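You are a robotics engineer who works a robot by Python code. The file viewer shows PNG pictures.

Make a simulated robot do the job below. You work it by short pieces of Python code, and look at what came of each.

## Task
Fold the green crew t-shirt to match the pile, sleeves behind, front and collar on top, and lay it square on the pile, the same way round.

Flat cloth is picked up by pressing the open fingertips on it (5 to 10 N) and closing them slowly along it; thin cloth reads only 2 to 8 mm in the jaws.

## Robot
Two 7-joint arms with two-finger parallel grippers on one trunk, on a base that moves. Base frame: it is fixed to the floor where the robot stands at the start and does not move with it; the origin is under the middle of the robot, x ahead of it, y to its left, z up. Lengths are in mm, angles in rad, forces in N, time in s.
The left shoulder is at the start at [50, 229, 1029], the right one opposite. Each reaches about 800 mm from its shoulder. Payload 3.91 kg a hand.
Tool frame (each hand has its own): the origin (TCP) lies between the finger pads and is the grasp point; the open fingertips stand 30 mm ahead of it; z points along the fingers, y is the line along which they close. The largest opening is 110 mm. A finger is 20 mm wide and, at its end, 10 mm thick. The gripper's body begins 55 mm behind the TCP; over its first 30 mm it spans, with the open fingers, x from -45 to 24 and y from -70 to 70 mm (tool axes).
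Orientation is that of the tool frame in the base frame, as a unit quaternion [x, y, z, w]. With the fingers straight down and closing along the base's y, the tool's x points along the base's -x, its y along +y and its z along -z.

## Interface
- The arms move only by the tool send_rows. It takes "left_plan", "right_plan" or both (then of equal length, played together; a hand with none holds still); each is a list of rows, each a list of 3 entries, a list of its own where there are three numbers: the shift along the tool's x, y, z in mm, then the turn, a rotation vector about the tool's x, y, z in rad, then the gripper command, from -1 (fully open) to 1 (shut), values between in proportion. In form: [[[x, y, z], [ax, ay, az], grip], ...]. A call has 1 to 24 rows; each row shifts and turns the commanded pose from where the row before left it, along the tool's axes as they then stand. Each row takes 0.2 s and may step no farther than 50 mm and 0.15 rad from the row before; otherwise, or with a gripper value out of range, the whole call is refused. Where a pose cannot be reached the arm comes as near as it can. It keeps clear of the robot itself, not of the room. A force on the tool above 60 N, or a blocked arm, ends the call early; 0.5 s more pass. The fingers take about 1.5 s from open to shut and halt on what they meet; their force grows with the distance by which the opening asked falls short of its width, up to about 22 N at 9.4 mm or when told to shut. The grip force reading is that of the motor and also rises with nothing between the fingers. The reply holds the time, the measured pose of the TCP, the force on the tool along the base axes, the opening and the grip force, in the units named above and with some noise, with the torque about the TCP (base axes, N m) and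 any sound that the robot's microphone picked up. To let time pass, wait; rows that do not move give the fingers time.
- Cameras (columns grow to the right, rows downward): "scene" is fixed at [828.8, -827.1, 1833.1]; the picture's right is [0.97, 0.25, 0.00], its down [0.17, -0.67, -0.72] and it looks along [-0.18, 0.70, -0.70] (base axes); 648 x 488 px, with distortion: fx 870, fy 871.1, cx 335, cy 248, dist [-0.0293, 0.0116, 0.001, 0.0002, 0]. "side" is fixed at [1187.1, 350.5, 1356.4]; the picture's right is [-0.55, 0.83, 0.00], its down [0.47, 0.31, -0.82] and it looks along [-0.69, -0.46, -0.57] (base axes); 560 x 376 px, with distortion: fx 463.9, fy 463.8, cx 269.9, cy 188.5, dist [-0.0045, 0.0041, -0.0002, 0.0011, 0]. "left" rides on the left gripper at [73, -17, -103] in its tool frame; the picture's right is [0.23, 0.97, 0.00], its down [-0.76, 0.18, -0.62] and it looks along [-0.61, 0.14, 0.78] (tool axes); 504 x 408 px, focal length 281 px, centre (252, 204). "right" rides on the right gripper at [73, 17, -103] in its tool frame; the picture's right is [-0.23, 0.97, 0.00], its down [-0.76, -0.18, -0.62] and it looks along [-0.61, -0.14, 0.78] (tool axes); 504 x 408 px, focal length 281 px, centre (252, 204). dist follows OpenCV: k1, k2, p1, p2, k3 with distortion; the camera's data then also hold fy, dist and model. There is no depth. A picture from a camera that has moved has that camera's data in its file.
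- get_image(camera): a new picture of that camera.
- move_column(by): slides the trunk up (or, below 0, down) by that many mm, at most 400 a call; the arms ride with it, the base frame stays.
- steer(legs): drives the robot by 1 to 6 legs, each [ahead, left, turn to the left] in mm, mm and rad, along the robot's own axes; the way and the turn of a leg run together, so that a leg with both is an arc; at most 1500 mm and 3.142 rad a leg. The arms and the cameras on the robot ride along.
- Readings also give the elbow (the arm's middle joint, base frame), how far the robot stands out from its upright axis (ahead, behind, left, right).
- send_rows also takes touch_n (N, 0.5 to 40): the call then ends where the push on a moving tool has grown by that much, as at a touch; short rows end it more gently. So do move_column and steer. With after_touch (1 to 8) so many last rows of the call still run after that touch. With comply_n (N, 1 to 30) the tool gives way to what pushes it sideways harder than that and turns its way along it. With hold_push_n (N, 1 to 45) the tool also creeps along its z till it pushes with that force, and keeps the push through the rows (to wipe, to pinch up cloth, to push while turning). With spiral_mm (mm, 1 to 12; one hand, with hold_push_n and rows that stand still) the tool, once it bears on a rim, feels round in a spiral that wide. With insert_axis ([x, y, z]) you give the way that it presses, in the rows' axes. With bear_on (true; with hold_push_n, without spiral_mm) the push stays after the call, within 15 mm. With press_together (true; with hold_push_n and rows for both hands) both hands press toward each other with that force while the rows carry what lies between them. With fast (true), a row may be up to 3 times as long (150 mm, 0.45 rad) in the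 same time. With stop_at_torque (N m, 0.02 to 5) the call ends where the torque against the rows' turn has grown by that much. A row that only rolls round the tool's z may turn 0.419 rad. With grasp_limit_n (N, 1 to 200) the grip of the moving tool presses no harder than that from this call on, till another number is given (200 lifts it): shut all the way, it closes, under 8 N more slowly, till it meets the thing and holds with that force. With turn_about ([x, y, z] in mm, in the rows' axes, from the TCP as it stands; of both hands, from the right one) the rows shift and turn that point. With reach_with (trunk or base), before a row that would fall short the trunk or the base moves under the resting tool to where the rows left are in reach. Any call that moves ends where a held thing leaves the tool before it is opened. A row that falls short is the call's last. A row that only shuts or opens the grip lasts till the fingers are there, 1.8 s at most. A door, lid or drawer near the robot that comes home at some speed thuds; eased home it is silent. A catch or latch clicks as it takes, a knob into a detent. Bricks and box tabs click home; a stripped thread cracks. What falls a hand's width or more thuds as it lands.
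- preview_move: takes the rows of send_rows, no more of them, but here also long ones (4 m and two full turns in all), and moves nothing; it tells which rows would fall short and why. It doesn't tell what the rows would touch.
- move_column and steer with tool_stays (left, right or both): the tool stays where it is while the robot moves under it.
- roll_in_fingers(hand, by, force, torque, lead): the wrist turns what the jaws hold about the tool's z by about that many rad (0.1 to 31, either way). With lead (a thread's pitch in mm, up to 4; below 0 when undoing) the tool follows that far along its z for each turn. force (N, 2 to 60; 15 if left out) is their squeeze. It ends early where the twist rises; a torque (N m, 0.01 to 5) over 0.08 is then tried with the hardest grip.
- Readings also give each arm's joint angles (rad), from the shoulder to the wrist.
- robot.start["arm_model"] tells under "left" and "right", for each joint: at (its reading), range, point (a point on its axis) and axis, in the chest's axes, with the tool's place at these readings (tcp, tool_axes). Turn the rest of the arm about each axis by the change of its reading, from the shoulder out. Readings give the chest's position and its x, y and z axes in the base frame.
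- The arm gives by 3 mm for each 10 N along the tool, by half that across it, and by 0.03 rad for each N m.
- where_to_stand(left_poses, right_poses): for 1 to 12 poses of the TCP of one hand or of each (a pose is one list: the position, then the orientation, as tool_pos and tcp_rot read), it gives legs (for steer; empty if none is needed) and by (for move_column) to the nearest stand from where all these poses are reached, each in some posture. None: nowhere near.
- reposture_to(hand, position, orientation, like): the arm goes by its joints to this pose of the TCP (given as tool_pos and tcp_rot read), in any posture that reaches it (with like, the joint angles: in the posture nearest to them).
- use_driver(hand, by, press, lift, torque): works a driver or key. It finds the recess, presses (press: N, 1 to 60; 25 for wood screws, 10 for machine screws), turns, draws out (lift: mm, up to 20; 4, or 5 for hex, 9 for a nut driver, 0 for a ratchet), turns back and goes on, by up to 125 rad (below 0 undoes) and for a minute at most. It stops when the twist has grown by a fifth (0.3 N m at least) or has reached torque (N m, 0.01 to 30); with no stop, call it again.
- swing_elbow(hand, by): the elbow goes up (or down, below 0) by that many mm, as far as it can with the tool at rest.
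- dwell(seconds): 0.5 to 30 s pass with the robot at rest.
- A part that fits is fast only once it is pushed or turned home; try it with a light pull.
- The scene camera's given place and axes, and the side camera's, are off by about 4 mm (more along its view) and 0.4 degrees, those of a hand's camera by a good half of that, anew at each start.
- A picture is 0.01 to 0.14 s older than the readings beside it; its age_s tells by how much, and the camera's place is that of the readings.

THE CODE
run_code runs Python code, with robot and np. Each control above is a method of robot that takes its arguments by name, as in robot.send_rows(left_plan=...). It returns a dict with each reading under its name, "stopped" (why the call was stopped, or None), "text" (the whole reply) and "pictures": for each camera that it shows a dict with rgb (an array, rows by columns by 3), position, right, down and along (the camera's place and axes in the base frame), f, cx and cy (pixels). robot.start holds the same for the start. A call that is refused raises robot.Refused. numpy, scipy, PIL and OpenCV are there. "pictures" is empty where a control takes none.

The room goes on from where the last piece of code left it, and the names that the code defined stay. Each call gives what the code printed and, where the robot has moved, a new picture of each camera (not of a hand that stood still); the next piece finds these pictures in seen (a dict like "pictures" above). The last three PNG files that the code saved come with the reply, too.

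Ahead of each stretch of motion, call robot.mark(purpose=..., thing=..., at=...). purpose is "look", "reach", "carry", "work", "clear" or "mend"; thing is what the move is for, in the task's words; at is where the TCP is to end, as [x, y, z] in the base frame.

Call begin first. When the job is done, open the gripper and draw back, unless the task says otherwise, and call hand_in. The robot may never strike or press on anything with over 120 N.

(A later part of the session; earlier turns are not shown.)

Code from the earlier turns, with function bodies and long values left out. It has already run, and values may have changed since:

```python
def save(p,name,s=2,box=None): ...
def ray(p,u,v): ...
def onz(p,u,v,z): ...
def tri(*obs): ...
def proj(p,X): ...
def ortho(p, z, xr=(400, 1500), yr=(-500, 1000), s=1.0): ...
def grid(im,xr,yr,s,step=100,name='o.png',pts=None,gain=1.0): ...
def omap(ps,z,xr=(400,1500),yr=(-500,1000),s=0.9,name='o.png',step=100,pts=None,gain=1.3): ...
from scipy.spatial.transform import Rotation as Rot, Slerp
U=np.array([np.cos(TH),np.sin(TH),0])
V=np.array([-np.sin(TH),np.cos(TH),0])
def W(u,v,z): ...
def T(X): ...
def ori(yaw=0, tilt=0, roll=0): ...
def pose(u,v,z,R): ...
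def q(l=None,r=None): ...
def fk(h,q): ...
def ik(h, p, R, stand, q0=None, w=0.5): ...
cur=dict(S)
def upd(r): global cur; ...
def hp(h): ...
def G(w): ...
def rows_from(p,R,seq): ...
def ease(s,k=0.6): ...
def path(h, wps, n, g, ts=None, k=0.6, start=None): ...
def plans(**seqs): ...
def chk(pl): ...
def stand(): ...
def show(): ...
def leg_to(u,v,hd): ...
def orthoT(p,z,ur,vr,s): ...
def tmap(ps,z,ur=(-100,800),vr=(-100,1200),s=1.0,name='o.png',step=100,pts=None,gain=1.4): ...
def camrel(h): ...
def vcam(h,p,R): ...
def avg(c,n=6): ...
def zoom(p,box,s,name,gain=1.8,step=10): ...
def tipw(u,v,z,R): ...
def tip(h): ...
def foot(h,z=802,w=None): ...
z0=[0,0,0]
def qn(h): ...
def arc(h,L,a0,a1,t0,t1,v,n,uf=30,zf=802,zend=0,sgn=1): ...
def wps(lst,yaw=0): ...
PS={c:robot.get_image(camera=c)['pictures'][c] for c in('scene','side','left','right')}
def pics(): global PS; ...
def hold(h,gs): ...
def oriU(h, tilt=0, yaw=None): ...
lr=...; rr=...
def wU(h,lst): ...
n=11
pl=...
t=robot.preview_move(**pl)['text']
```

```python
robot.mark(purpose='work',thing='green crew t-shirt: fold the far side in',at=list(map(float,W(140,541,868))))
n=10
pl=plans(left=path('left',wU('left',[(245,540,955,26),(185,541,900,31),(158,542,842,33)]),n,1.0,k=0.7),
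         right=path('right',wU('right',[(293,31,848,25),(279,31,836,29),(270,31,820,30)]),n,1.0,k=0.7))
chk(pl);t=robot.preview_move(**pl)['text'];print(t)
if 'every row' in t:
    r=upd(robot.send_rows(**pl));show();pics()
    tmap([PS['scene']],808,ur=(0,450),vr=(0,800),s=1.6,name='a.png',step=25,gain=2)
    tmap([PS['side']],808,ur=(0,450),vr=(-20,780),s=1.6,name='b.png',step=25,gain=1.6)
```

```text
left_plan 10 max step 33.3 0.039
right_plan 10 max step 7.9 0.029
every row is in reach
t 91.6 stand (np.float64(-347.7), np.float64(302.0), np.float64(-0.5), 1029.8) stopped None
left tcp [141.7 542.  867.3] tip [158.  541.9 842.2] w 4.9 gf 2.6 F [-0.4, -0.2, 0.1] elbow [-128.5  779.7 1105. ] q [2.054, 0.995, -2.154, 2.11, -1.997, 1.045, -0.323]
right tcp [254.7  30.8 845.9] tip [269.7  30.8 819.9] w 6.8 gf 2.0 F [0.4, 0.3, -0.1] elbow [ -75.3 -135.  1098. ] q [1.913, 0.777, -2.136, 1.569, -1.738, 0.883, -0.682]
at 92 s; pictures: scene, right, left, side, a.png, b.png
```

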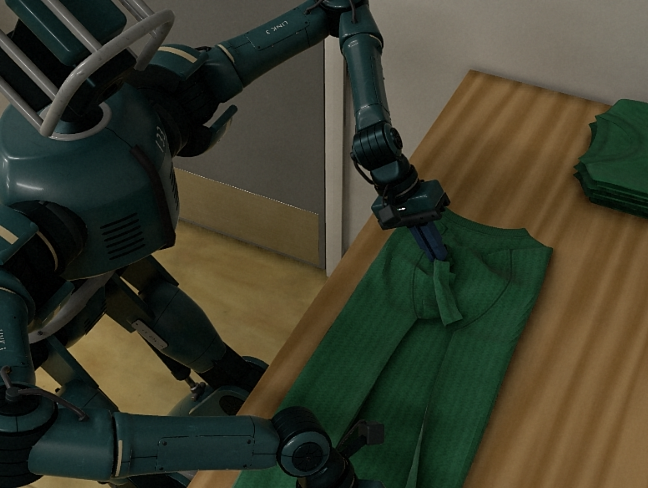

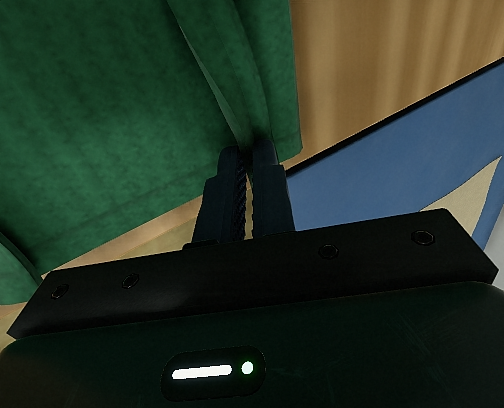

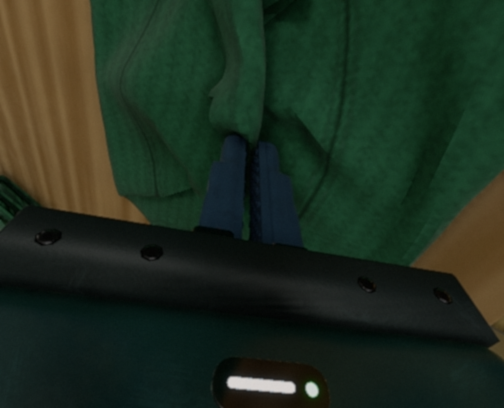

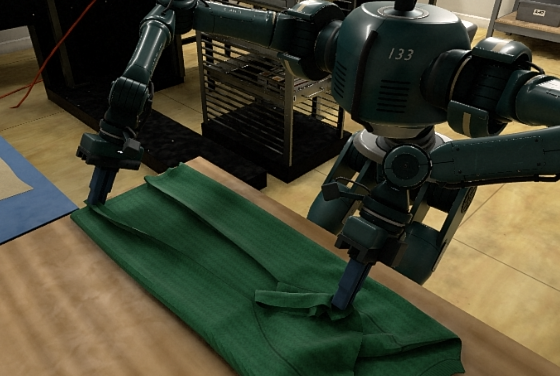

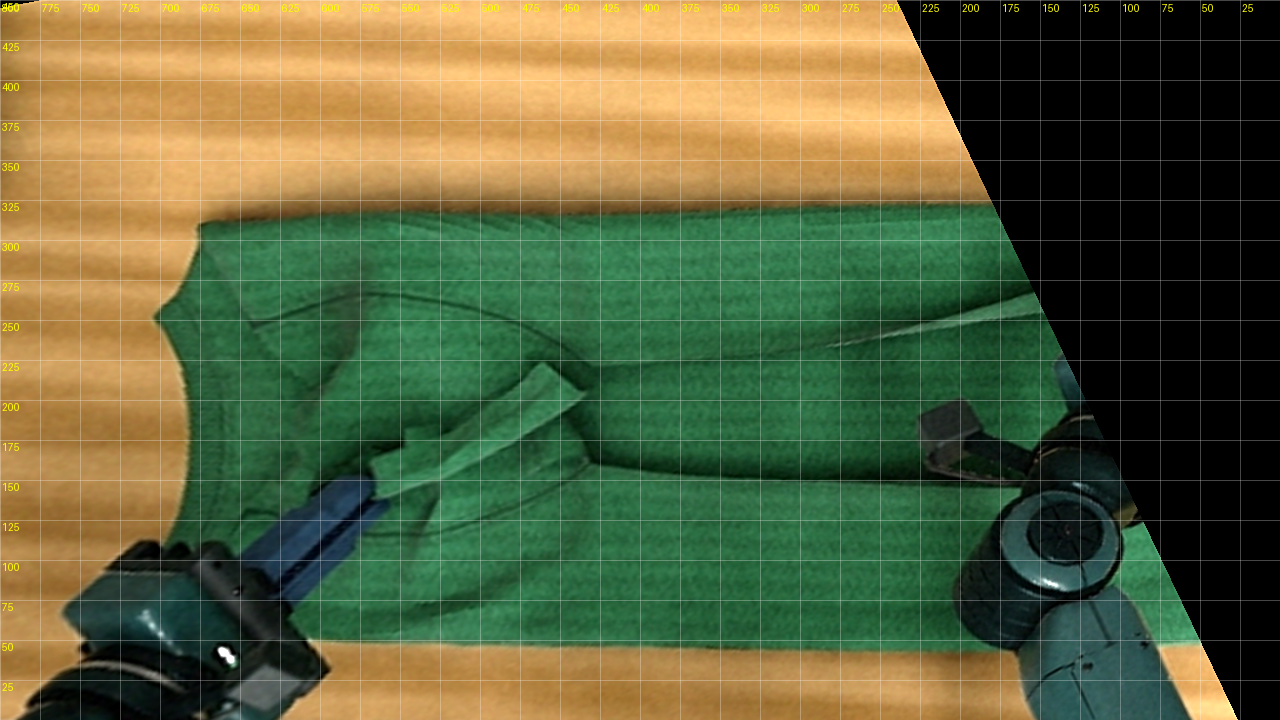

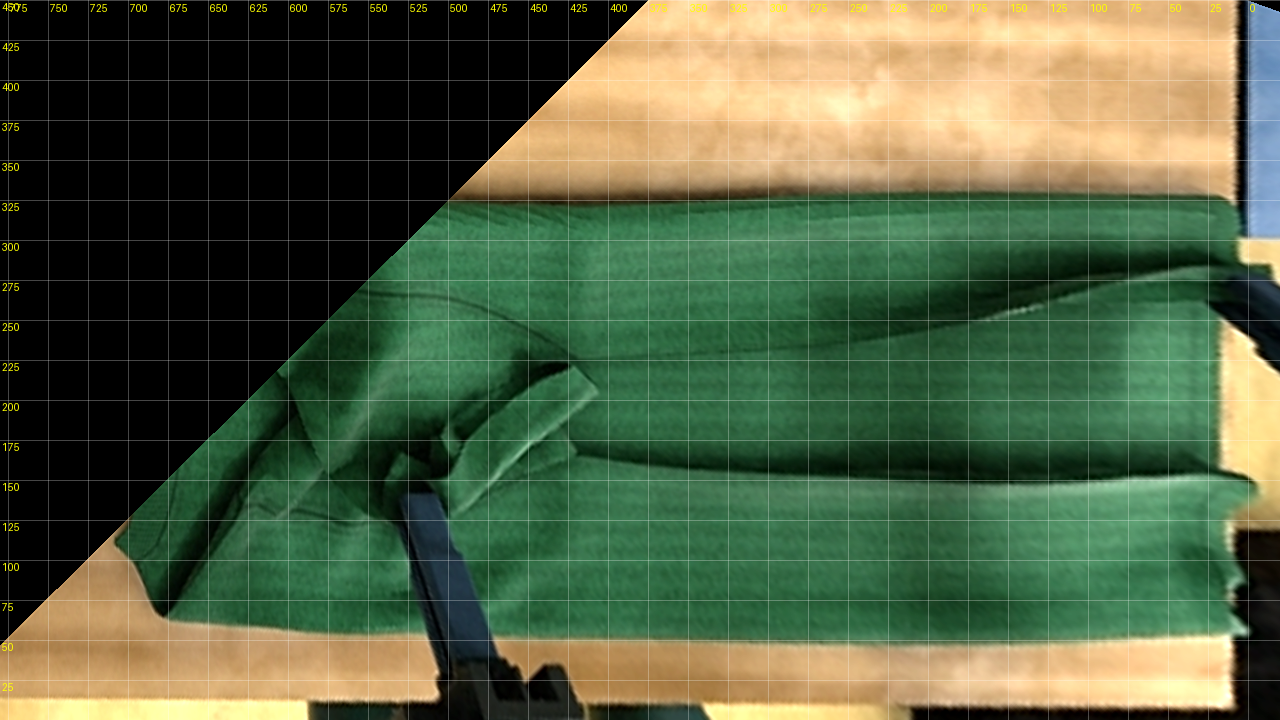

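```python
robot.mark(purpose='clear',thing='far flap of the green crew t-shirt',at=list(map(float,W(95,542,905))))
n=8
op=[G(16),G(30)]
pl=plans(left=hold('left',op)+path('left',wU('left',[(128,542,836,22),(100,542,842,14),(90,542,880,8)]),n,G(34),k=0.6),
         right=hold('right',op)+path('right',wU('right',[(240,31,816,20),(205,31,818,10),(192,33,862,4)]),n,G(34),k=0.6))
chk(pl);t=robot.preview_move(**pl)['text'];print(t)
if 'every row' in t:
    r=upd(robot.send_rows(**pl));show();pics()
    tmap([PS['scene']],808,ur=(0,450),vr=(0,800),s=1.6,name='a.png',step=25,gain=2)
    zoom(PS['side'],(50,130,480,376),3,'b.png',2.0,20)
```

```text
left_plan 10 max step 15.1 0.081
right_plan 10 max step 17.8 0.086
every row is in reach
t 94.9 stand (np.float64(-347.7), np.float64(302.0), np.float64(-0.5), 1030.4) stopped None
left tcp [ 85.7 542.  909.6] tip [ 89.9 542.  879.9] w 34.2 gf 0.1 F [0.0, 0.2, 0.0] elbow [-131.3  772.2 1131. ] q [2.166, 0.958, -2.07, 2.004, -1.384, 1.361, -0.606]
right tcp [190.   33.2 892.6] tip [192.2  33.4 862.7] w 33.8 gf 0.0 F [0.2, 0.3, -0.3] elbow [ -76.  -127.1 1118.9] q [1.986, 0.747, -2.044, 1.475, -1.292, 1.367, -0.934]
at 95 s; pictures: scene, right, left, side, a.png, b.png
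```

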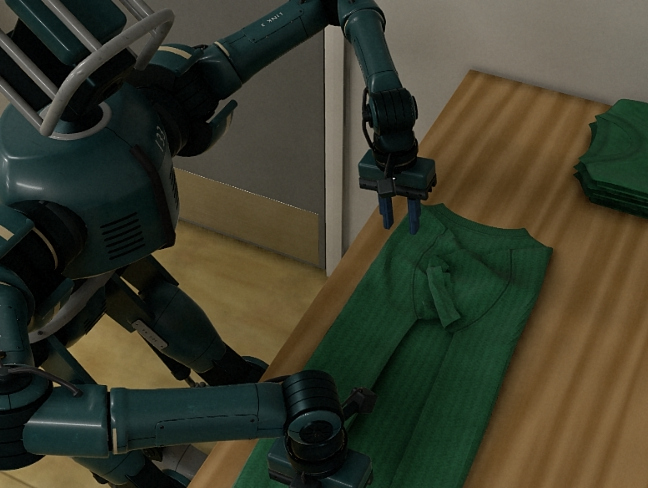

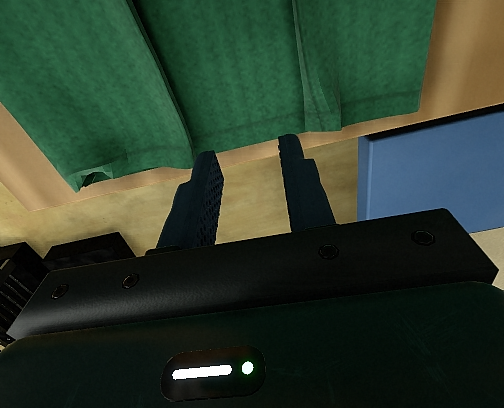

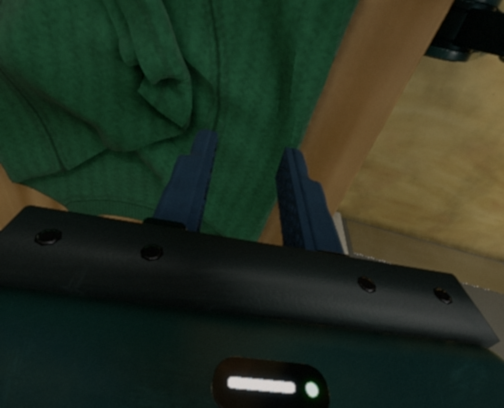

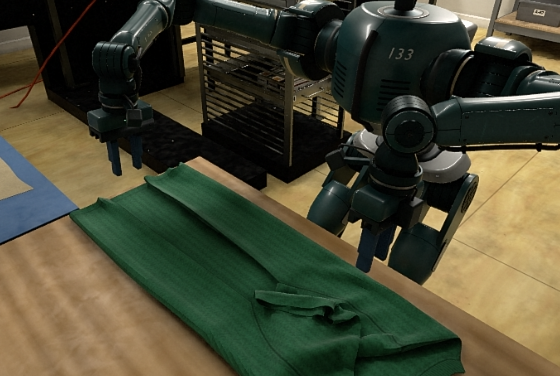

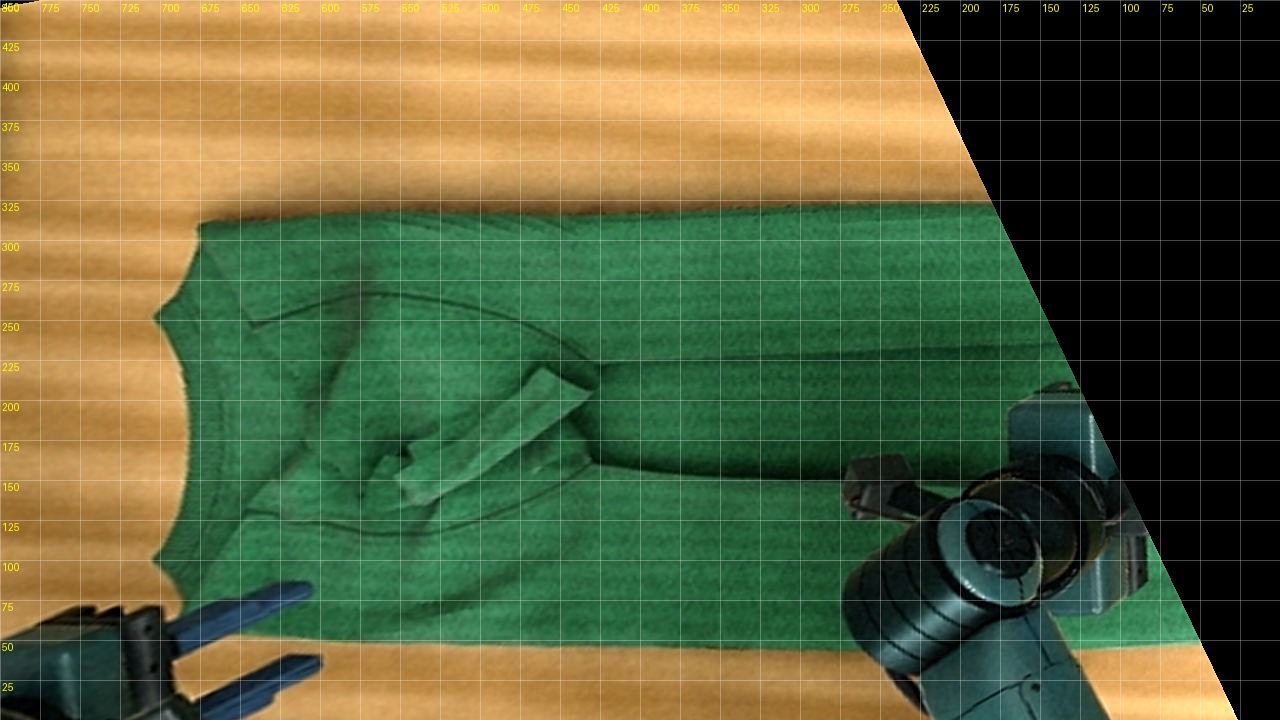

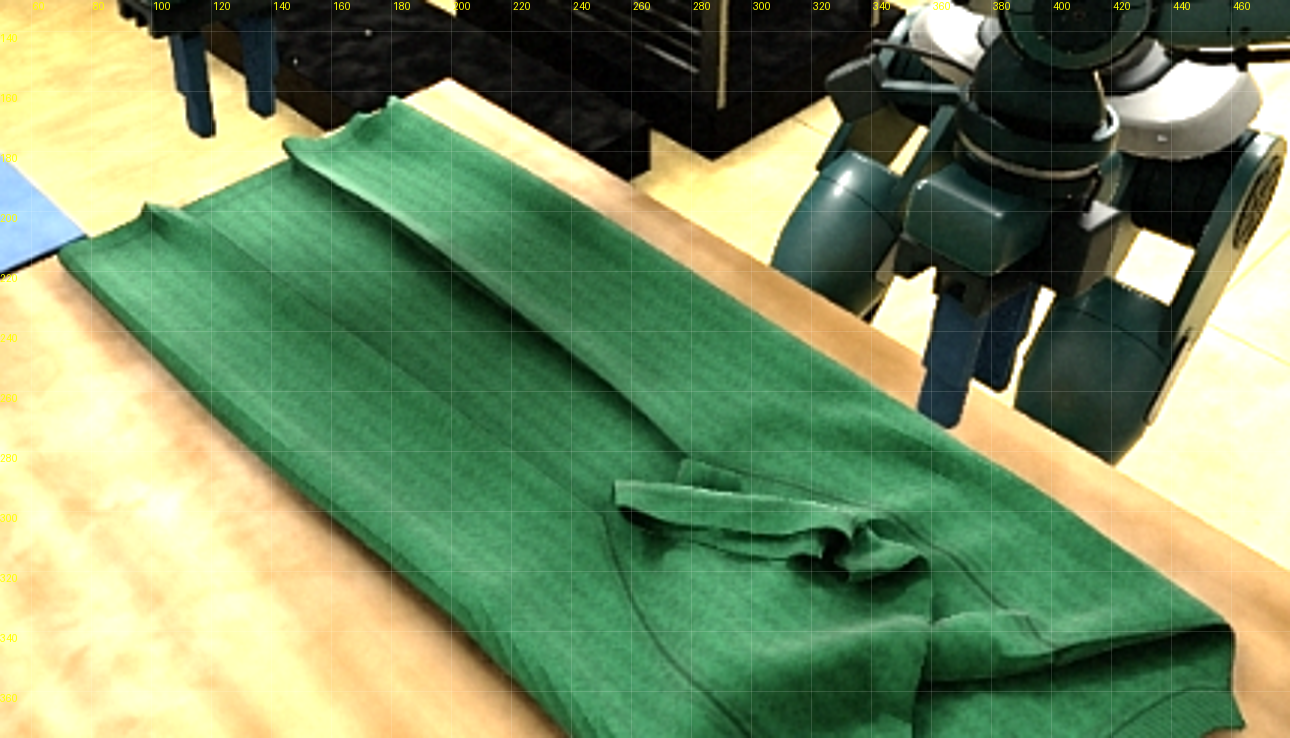

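```python
ASc=avg('scene',6);ASd=avg('side',6);AL=avg('left',4)
zoom(ASc,(400,215,520,345),8,'a.png',2.8)
zoom(ASd,(235,265,395,376),8,'b.png',2.2)
zoom(AL,(0,0,260,210),4,'c.png',2.6,20)
```

```text
at 95 s; pictures: a.png, b.png, c.png
```

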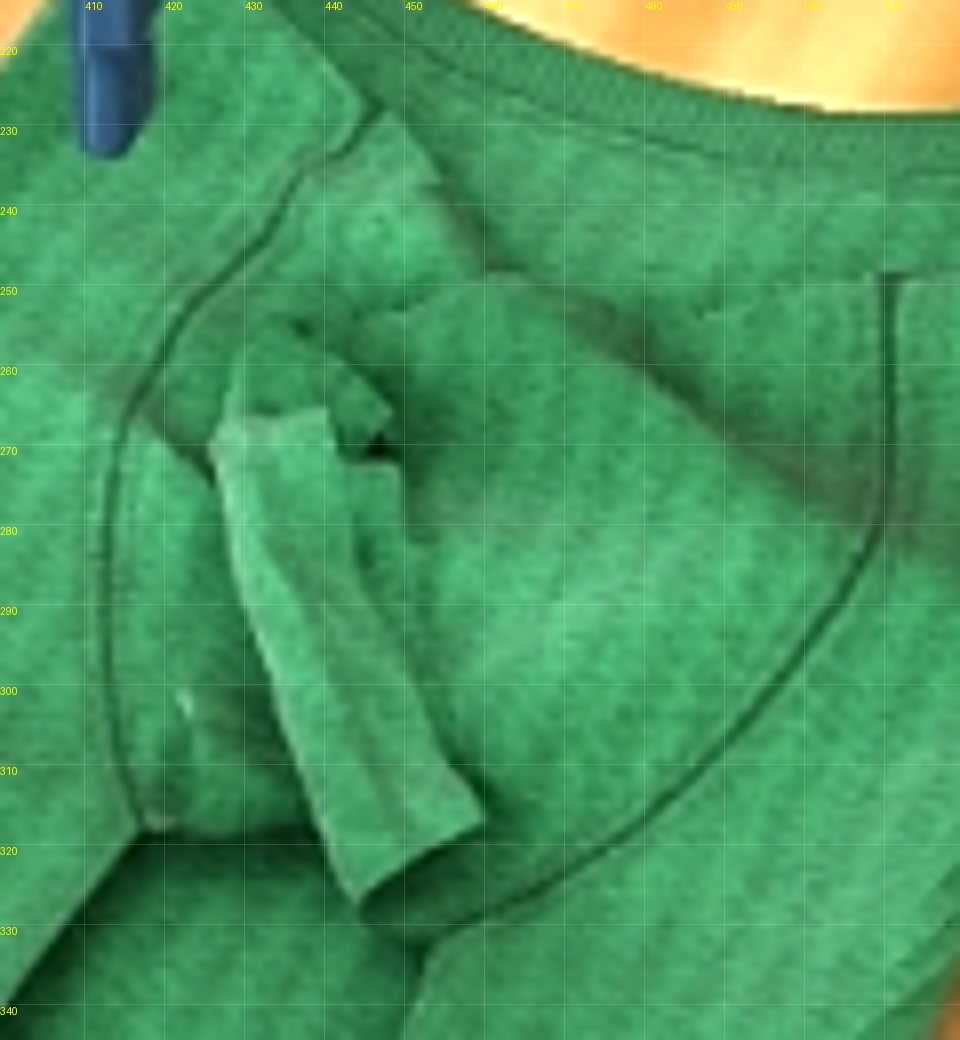

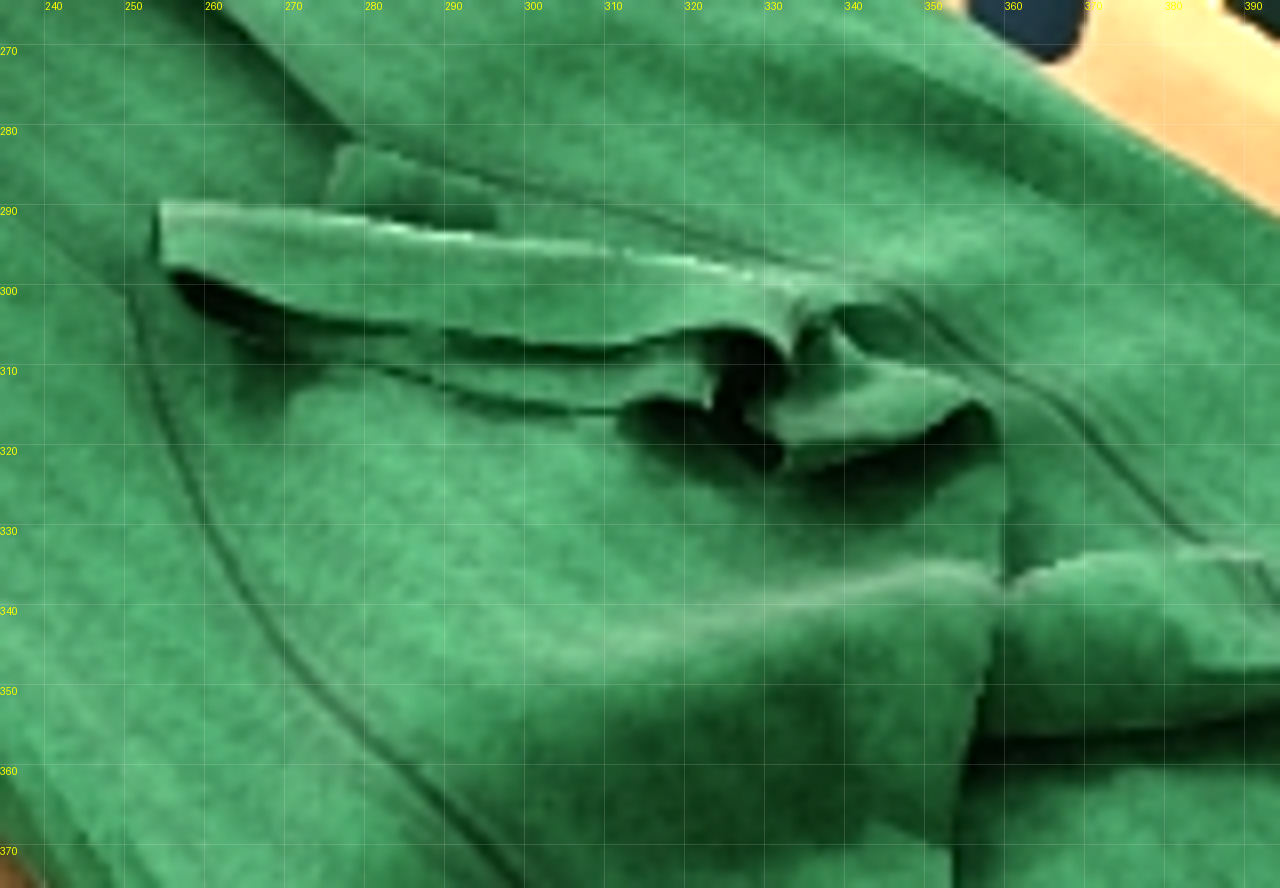

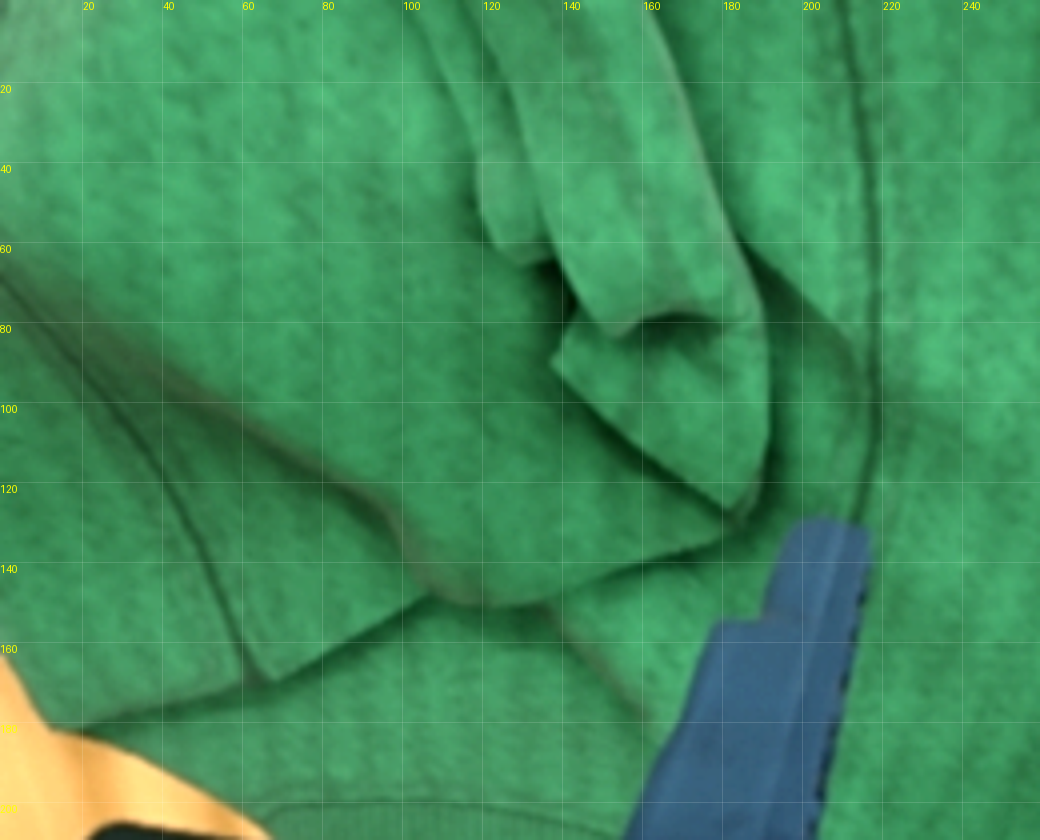

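```python
for n,obs in dict(tip=((AL,137,90),(ASc,448,266)),pleat=((AL,153,83),(ASc,440,266)),pleatD=((AL,153,83),(ASd,325,306)),crest=((AL,188,75),(ASc,426,269)),topcorner=((AL,183,129),(ASc,433,254)),low=((ASc,460,317),(ASd,255,298)),low2=((ASc,444,327.5),(ASd,254.5,290)),
   ridge=((AL,120,150),(ASc,461,248.5)),seamfar=((AL,66,170),(ASc,510,248.5)),foldcorner=((AL,13,182),(ASc,552,248))).items():
    X,e=tri(*obs);print(n,T(X),e)
tmap([ASc],804,ur=(0,400),vr=(350,800),s=2.6,name='a.png',step=25,gain=2.4)
```

```text
tip [172.1 539.4 831.9] [3.5, 3.5]
pleat [161.  531.8 833.5] [3.3, 3.3]
pleatD [167.9 526.7 835.5] [8.8, 8.8]
crest [141.1 523.6 825.1] [3.6, 3.6]
topcorner [139.9 558.  829.5] [4.2, 4.2]
low [229.2 435.7 834.1] [3.8, 3.8]
low2 [211.7 415.5 822.4] [3.5, 3.5]
ridge [179.7 578.7 842.8] [5.2, 5.2]
seamfar [246.9 635.  818. ] [1.8, 1.8]
foldcorner [309.7 672.3 812.6] [1.8, 1.8]
at 95 s; pictures: a.png
```

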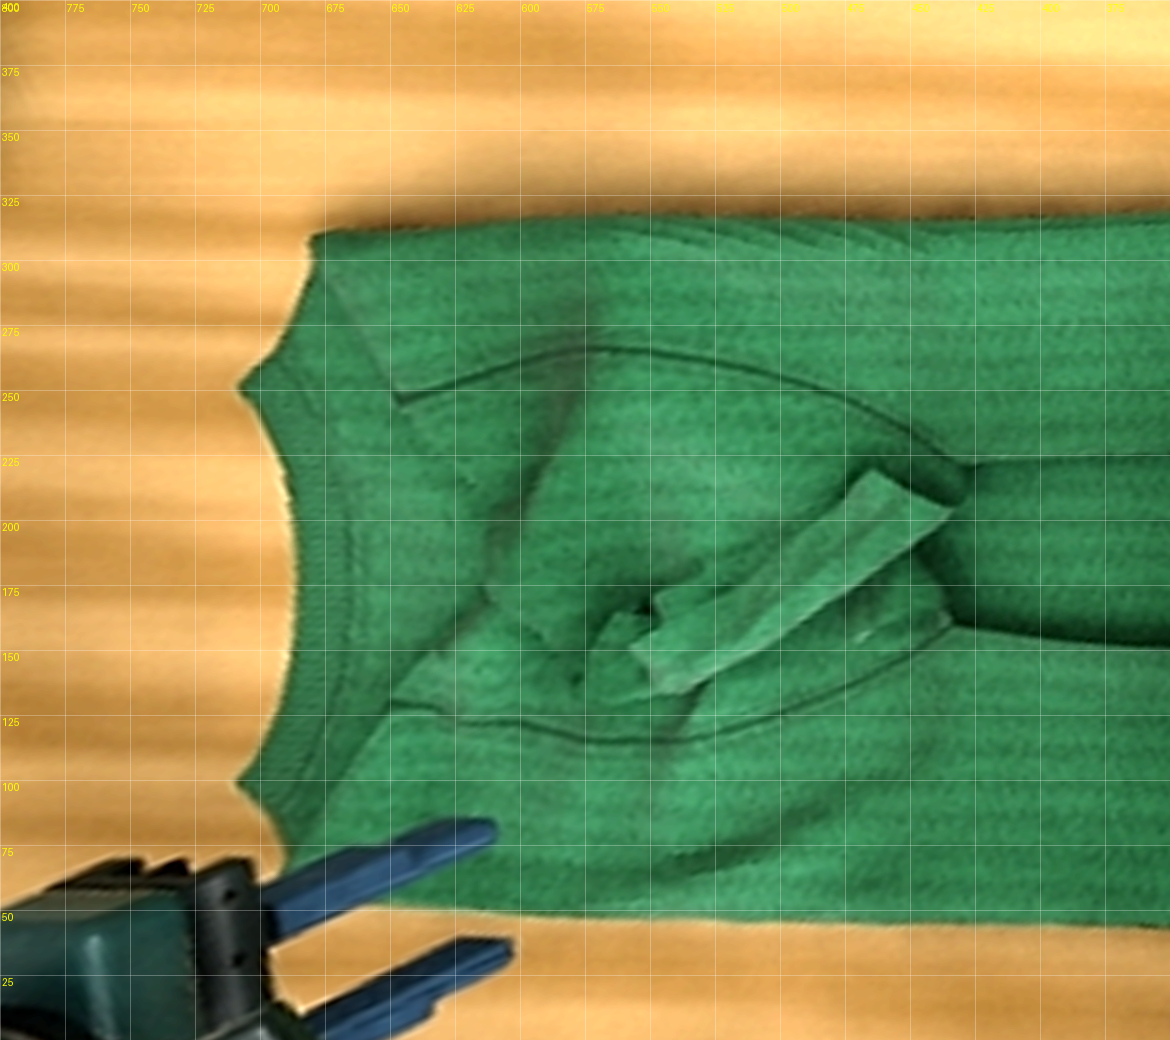

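```python
def oriH(tilt=0,yaw=0):
    # jaws close along v; tilt>0: fingers point toward -v (wrist toward the collar)
    return Rot.from_rotvec(np.radians(tilt)*U*(-1))*ori(yaw,0)
print(oriH(30).apply([0,0,1])@V)
qh={h:np.array([2.0,0.7,-2.05,1.5,-1.2,1.35,-2.4]) for h in('left','right')}
def test(st,lst,q=None):
    for h,u in(('left',78),('right',290)):
        q0=qh[h]
        for v,z,tl in lst:
            q0,e,pts=ik(h,*tipw(u,v,z,oriH(tl)),st,q0);print('  ',h,v,z,tl,q0.round(2),round(e,1),'el',pts[3].round())
for st in((-235,200,0,1180),(-245,150,20,1180)):
    print(st);test(st,[(48,801,0),(90,940,3),(230,1060,10)])
    s2=(st[0],st[1]+270)+st[2:];print(s2);test(s2,[(500,1060,15),(610,940,28),(640,835,35),(365,805,0)])
```

```text
-0.5000000000000002
(-235, 200, 0, 1180)
   left 48 801 0 [ 1.56 -0.34 -2.09  1.42 -1.5   1.06 -1.41] 0.0 el [ 102.  310. 1167.]
   left 90 940 3 [ 1.84 -0.08 -1.85  1.76 -1.36  1.18 -1.38] 0.0 el [ 113.  384. 1255.]
   left 230 1060 10 [ 2.01  0.53 -1.66  2.16 -1.18  1.3  -1.55] 0.0 el [  67.  568. 1298.]
   right 48 801 0 [ 1.59  0.4  -2.15  1.32 -1.39  1.02 -2.28] 0.0 el [ 107. -135. 1174.]
   right 90 940 3 [ 1.84  0.34 -2.06  1.4  -1.27  1.28 -2.2 ] 0.0 el [ 104. -117. 1251.]
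   right 230 1060 10 [ 1.95 -0.15 -1.94  0.88 -1.12  1.65 -2.2 ] 0.0 el [ 100.   35. 1286.]
(-235, 470, 0, 1180)
   left 500 1060 15 [ 2.2   0.56 -1.87  2.2  -1.08  1.06 -1.65] 0.0 el [  38.  848. 1336.]
   left 610 940 28 [ 1.95  1.13 -2.18  2.37 -1.42  0.83 -2.06] 0.0 el [ -45.  973. 1223.]
   left 640 835 35 [ 1.64  1.2  -2.29  2.18 -1.42  0.54 -2.46] 0.0 el [ -57.  982. 1176.]
   left 365 805 0 [ 1.57 -0.18 -2.07  1.61 -1.59  1.07 -1.35] 0.0 el [ 117.  625. 1170.]
   right 500 1060 15 [ 1.95 -0.23 -1.99  0.79 -1.11  1.71 -2.23] 0.0 el [  95.  328. 1283.]
   right 610 940 28 [ 1.5  -0.37 -1.57  0.75 -1.87  1.74 -2.06] 68.3 el [  96.  372. 1160.]
   right 640 835 35 [ 1.26 -0.37 -1.57  0.77 -2.13  1.62 -2.03] 111.0 el [  83.  372. 1094.]
   right 365 805 0 [ 1.15  0.37 -1.4   1.27 -1.95  1.47 -2.26] 0.0 el [  87.  147. 1062.]
(-245, 150, 20, 1180)
   left 48 801 0 [ 0.94 -0.37 -1.57  1.3  -2.2   1.62 -1.84] 2.7 el [ -17.  337. 1015.]
   left 90 940 3 [ 1.12 -0.28 -1.3   1.61 -2.01  1.9  -1.75] 0.0 el [   9.  376. 1058.]
   left 230 1060 10 [ 1.32  0.13 -1.01  1.91 -1.6   1.98 -1.79] 0.0 el [  -0.  509. 1114.]
   right 48 801 0 [ 1.68  0.79 -2.25  1.62 -1.51  0.96 -2.01] 0.0 el [ 167. -167. 1191.]
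   right 90 940 3 [ 1.94  0.73 -2.15  1.68 -1.34  1.27 -1.96] 0.0 el [ 162. -153. 1257.]
   right 230 1060 10 [ 2.01  0.23 -2.    1.2  -1.12  1.62 -1.95] 0.0 el [ 163.   -3. 1302.]
(-245, 420, 20, 1180)
   left 500 1060 15 [ 2.08  0.34 -1.78  1.94 -1.02  1.14 -2.02] 0.0 el [ -57.  821. 1322.]
   left 610 940 28 [ 1.77  0.76 -1.96  2.   -1.16  0.93 -2.45] 0.0 el [-123.  920. 1219.]
   left 640 835 35 [ 1.47  0.81 -1.98  1.82 -1.13  0.8  -2.81] 0.0 el [-137.  928. 1149.]
   left 365 805 0 [ 1.41 -0.31 -1.95  1.46 -1.69  1.23 -1.67] 0.0 el [  30.  643. 1128.]
   right 500 1060 15 [ 2.02  0.15 -2.07  1.13 -1.09  1.66 -1.98] 0.0 el [ 156.  290. 1306.]
   right 610 940 28 [ 1.5  -0.37 -1.57  0.31 -1.88  1.85 -2.15] 24.1 el [  99.  441. 1159.]
   right 640 835 35 [ 1.3  -0.37 -1.57  0.36 -2.05  1.68 -2.07] 68.7 el [  91.  438. 1106.]
   right 365 805 0 [ 1.11  0.77 -1.4   1.56 -1.9   1.42 -2.  ] 0.0 el [ 149.  105. 1078.]
at 95 s; pictures: none, as the robot has not moved
```

```python
def ok(st,v,z,tl):
    es=[]
    for h,u in(('left',78),('right',290)):
        q0,e,pts=ik(h,*tipw(u,v,z,oriH(tl)),st,qh[h]);es.append(e)
    return max(es)<1
for hd,ur in((10,-230),(20,-235),(30,-245),(40,-255)):
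  for cz in(1150,):
    a=[vr for vr in range(0,260,20) if ok((ur,vr,hd,cz),48,801,0)]
    b=[vr for vr in range(340,700,20) if ok((ur,vr,hd,cz),640,835,28)]
    c=[vr for vr in range(100,660,40) if ok((ur,vr,hd,cz),368,805,0)]
    d=[vr for vr in range(0,300,40) if ok((ur,vr,hd,cz),190,1030,8)]
    print(hd,ur,cz,'pinch',a[:1],a[-1:],'end',b[:1],b[-1:],'foldend',c[:1],c[-1:],'top',d[:1],d[-1:])
```

```text
10 -230 1150 pinch [0] [200] end [560] [680] foldend [180] [500] top [40] [280]
20 -235 1150 pinch [0] [140] end [500] [680] foldend [140] [460] top [0] [280]
30 -245 1150 pinch [0] [80] end [460] [680] foldend [100] [380] top [0] [240]
40 -255 1150 pinch [0] [20] end [420] [680] foldend [100] [340] top [0] [200]
at 95 s; pictures: none, as the robot has not moved
```

```python
robot.mark(purpose='reach',thing='hem of the green crew t-shirt',at=list(map(float,W(80,48,870))))
r=upd(robot.move_column(by=120))
r=upd(robot.steer(legs=[leg_to(-235,122,20)]));show()
n=17
pl=plans(left=path('left',[tipw(85,250,960,ori(48,3)),tipw(80,85,900,ori(8,0)),tipw(80,50,850,ori(0,0))],n,G(44),k=0.4),
         right=path('right',[tipw(315,50,930,ori(-30,0)),tipw(286,48,850,ori(0,0))],n,G(44),k=0.4))
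chk(pl);t=robot.preview_move(**pl)['text'];print(t)
```

```text
t 99.4 stand (np.float64(-228.8), np.float64(114.3), np.float64(20.2), 1148.5) stopped None
left tcp [  89.4  494.8 1029.5] tip [ 93.4 496.3 999.8] w 34.2 gf 0.1 F [-0.2, -0.1, 0.0] elbow [-194.8  633.4 1251.2] q [2.176, 0.955, -2.077, 2.004, -1.377, 1.36, -0.606]
right tcp [ 365.5   55.5 1012.2] tip [367.5  56.4 982.3] w 33.8 gf 0.1 F [0.1, -0.1, 0.1] elbow [ 171.1 -186.7 1241.9] q [2.007, 0.738, -2.075, 1.471, -1.271, 1.353, -0.941]
left_plan 17 max step 34.7 0.148
right_plan 17 max step 11.6 0.095
every row is in reach
at 99 s; pictures: scene, right, left, side
```

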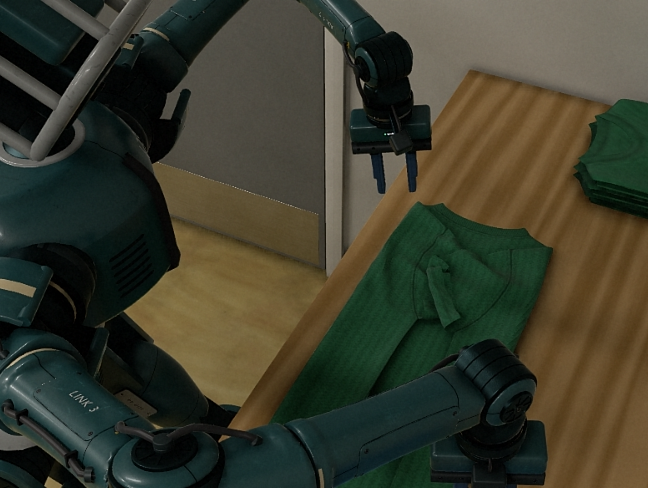

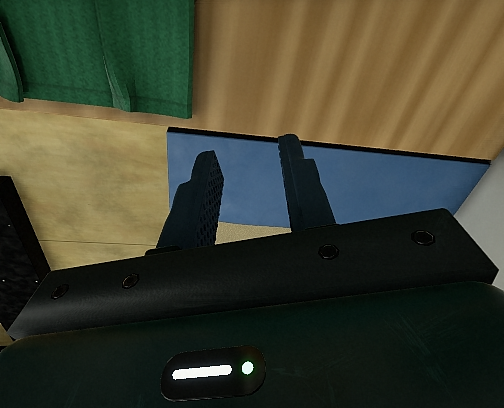

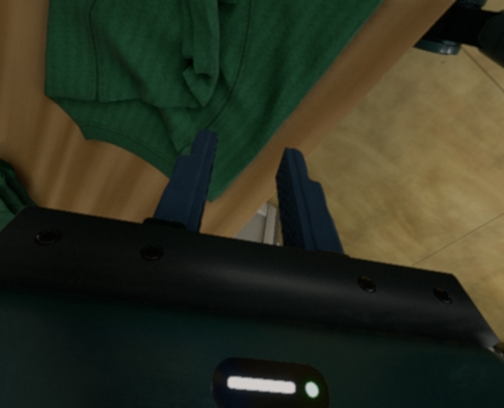

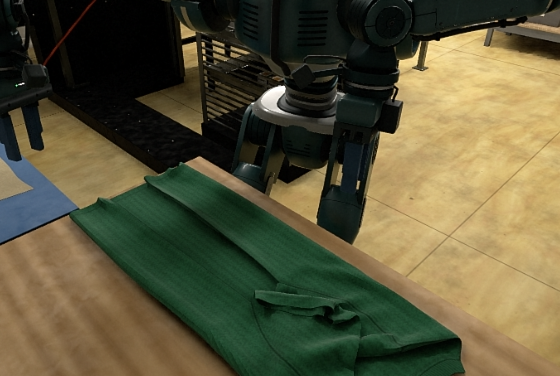

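```python
PA=dict(seen)
r=upd(robot.send_rows(**pl));show();pics()
tmap([PS['left']],806,ur=(0,200),vr=(-30,170),s=5,name='a.png',step=20,pts=foot('left'),gain=2)
tmap([PS['right']],806,ur=(200,380),vr=(-30,170),s=5,name='b.png',step=20,pts=foot('right'),gain=1.8)
```

```text
t 103.3 stand (np.float64(-228.7), np.float64(114.0), np.float64(20.2), 1148.6) stopped None
left tcp [ 80.1  49.2 880.1] tip [ 79.9  49.2 850.1] w 44.1 gf 0.1 F [-0.3, 0.2, 0.3] elbow [  44.6  327.7 1176.1] q [1.691, -0.36, -1.902, 1.552, -1.436, 1.203, -1.632]
right tcp [286.3  48.3 880. ] tip [286.1  48.3 850. ] w 43.7 gf 0.0 F [0.2, 0.1, 0.1] elbow [ 177.2 -206.8 1186.2] q [1.784, 0.824, -2.114, 1.758, -1.489, 1.169, -1.908]
at 103 s; pictures: scene, right, left, side, a.png, b.png
```

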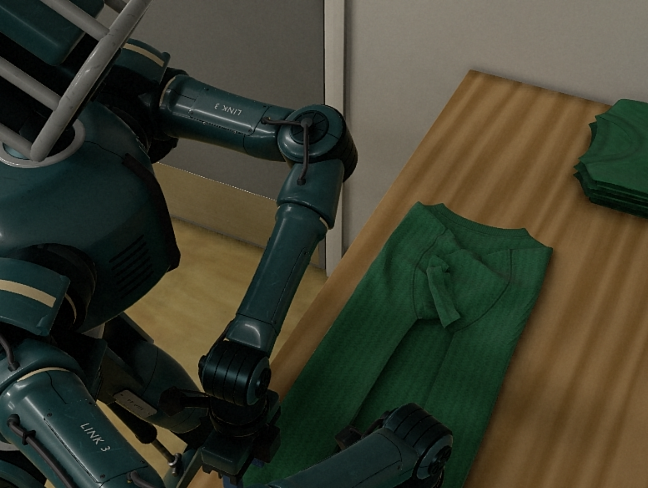

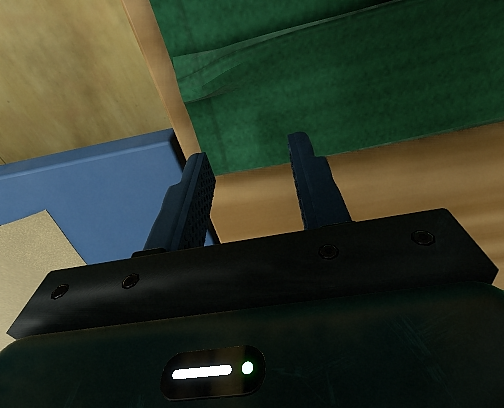

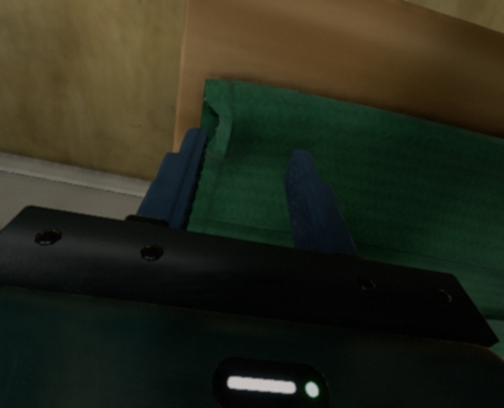

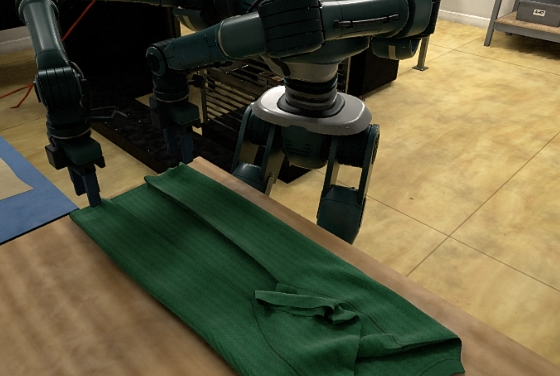

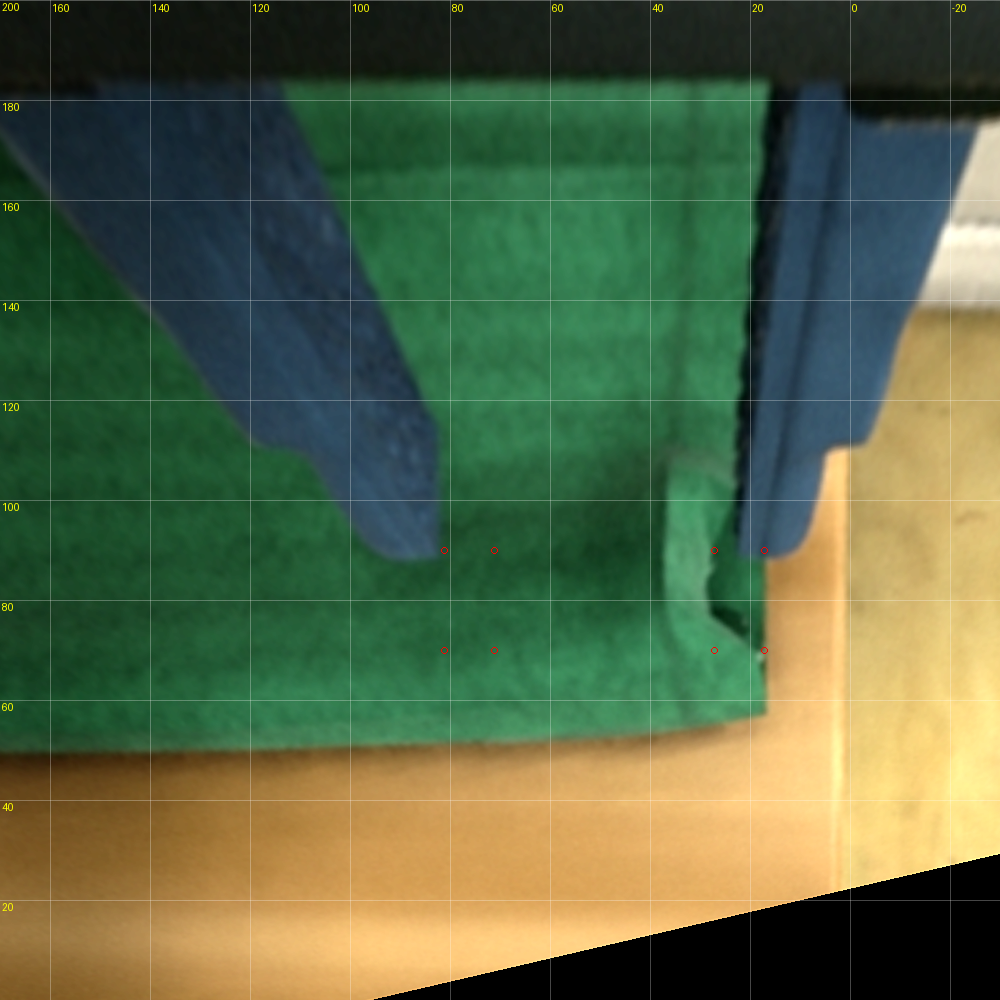

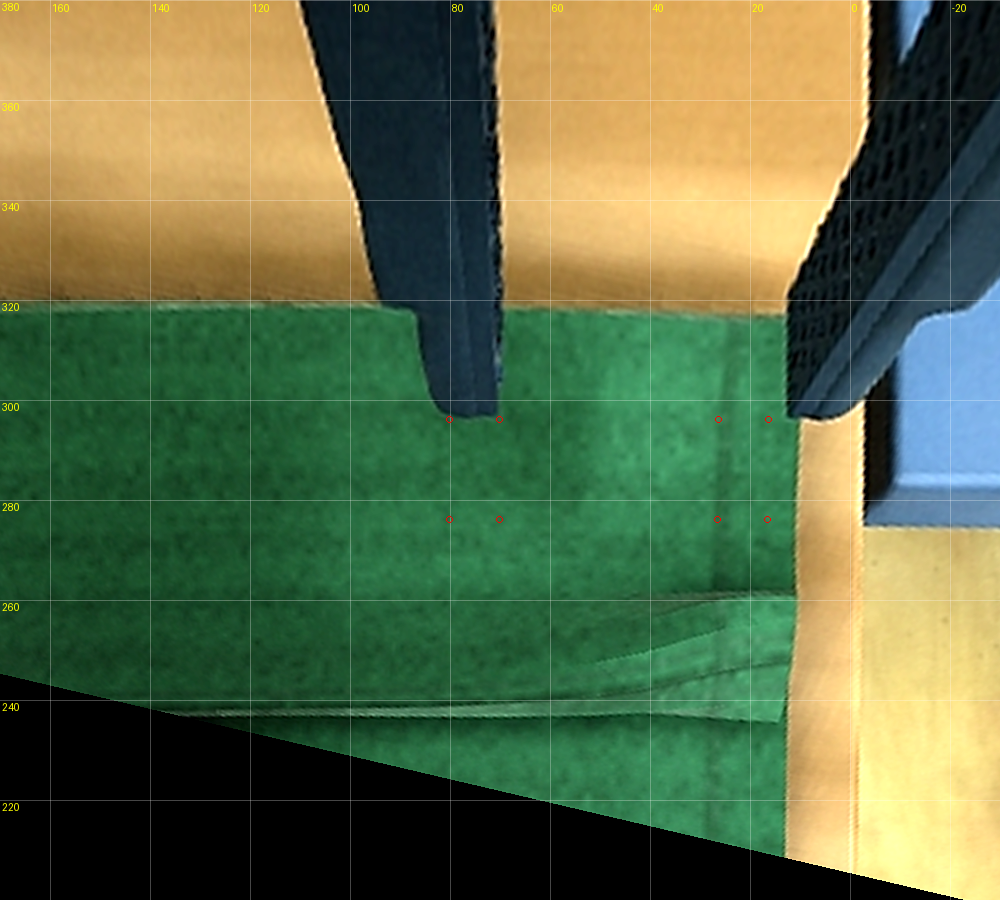

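```python
robot.mark(purpose='reach',thing='hem of the green crew t-shirt',at=list(map(float,W(84,49,834))))
n=5
pl=plans(left=path('left',[tipw(84,49,810,ori(0,0))],n,G(44),k=0.7),right=path('right',[tipw(286,43,807,ori(0,0))],n,G(44),k=0.7))
chk(pl);t=robot.preview_move(**pl)['text'];print(t)
if 'every row' in t:
    r=upd(robot.send_rows(**pl));show();tq={h:np.array(cur[h+'_torque']) for h in('left','right')}
    rows=[[z0,z0,G(44)]]*6
    r=upd(robot.send_rows(left_plan=rows,right_plan=rows,hold_push_n=8));show()
    for h in tq:
        dt=np.array(cur[h+'_torque'])-tq[h];print(h,'load offset along v (mm)',round(1000*(dt@U)/cur[h+'_ft_force'][2],1))
```

```text
left_plan 5 max step 11.1 0.002
right_plan 5 max step 12.0 0.001
every row is in reach
t 104.8 stand (np.float64(-228.7), np.float64(114.1), np.float64(20.2), 1150.4) stopped None
left tcp [ 84.2  49.3 840.3] tip [ 84.3  49.4 810.3] w 44.1 gf 0.2 F [-0.5, 0.0, 0.5] elbow [  45.2  329.9 1129.1] q [1.518, -0.354, -1.918, 1.494, -1.599, 1.243, -1.634]
right tcp [286.2  42.4 837. ] tip [286.3  42.5 807. ] w 43.7 gf 0.1 F [0.2, -0.1, 0.3] elbow [ 181.2 -200.8 1170.9] q [1.712, 0.803, -2.169, 1.724, -1.545, 1.061, -1.899]
t 106.1 stand (np.float64(-228.7), np.float64(114.1), np.float64(20.2), 1150.6) stopped None
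left tcp [ 84.   49.3 834.6] tip [ 84.1  49.4 804.6] w 44.1 gf 0.0 F [0.2, 0.6, 7.8] elbow [  45.5  328.8 1125.9] q [1.508, -0.358, -1.932, 1.485, -1.607, 1.232, -1.634]
right tcp [286.6  42.5 833.1] tip [286.8  42.6 803.1] w 43.7 gf 0.8 F [-1.3, -0.9, 8.5] elbow [ 182.8 -198.5 1169.1] q [1.702, 0.796, -2.169, 1.714, -1.55, 1.058, -1.897]
left load offset along v (mm) 9.1
right load offset along v (mm) -24.2
at 106 s; pictures: scene, right, left, side
```

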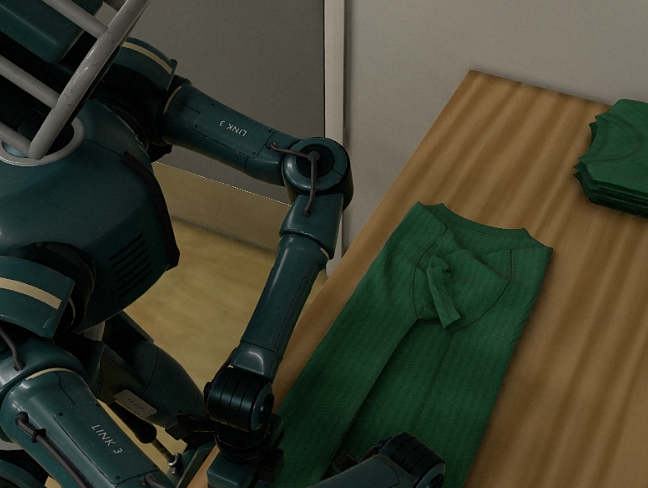

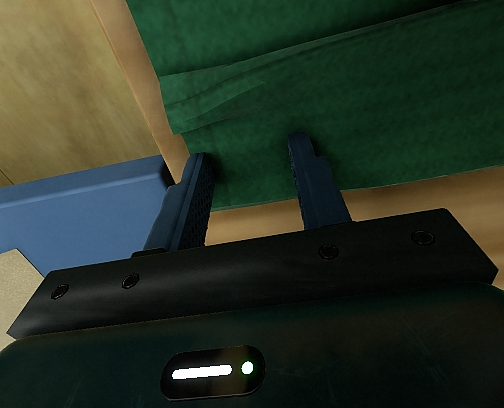

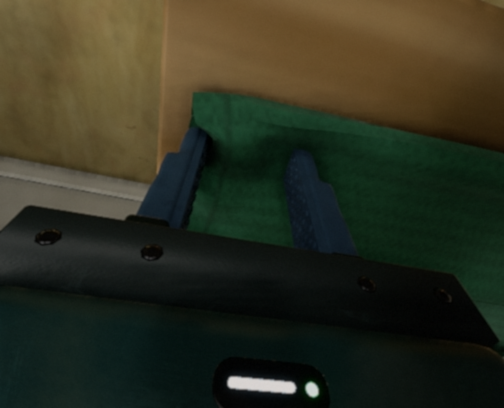

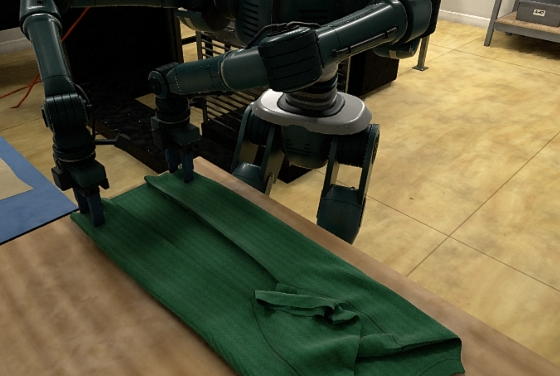

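```python
ws=np.linspace(39,0,9)
lr=[[z0,z0,G(44)]]*3+[[[0,17/9,0],z0,G(w)] for w in ws]+[[z0,z0,1.0]]*3
rr=[[z0,[0.02,0,0],G(44)]]+[[z0,z0,G(44)]]*2+[[[0,17/9,0],z0,G(w)] for w in ws]+[[z0,z0,1.0]]*3
r=upd(robot.send_rows(left_plan=lr,right_plan=rr,hold_push_n=8));show();pics()
zoom(PS['left'],(130,60,400,260),4,'a.png',2.6,20)
zoom(PS['right'],(130,40,400,260),4,'b.png',2.4,20)
```

```text
t 109.3 stand (np.float64(-228.7), np.float64(114.1), np.float64(20.2), 1150.6) stopped None
left tcp [ 84.   65.  834.6] tip [ 84.3  64.9 804.6] w 6.5 gf 4.8 F [-1.0, -1.4, 9.3] elbow [  46.3  345.3 1127.9] q [1.518, -0.304, -1.937, 1.543, -1.62, 1.215, -1.628]
right tcp [286.4  58.7 833.3] tip [286.6  58.2 803.3] w 8.7 gf 13.3 F [-0.5, -2.1, 7.8] elbow [ 188.7 -181.8 1169. ] q [1.693, 0.74, -2.157, 1.689, -1.548, 1.075, -1.864]
at 109 s; pictures: scene, right, left, side, a.png, b.png
```

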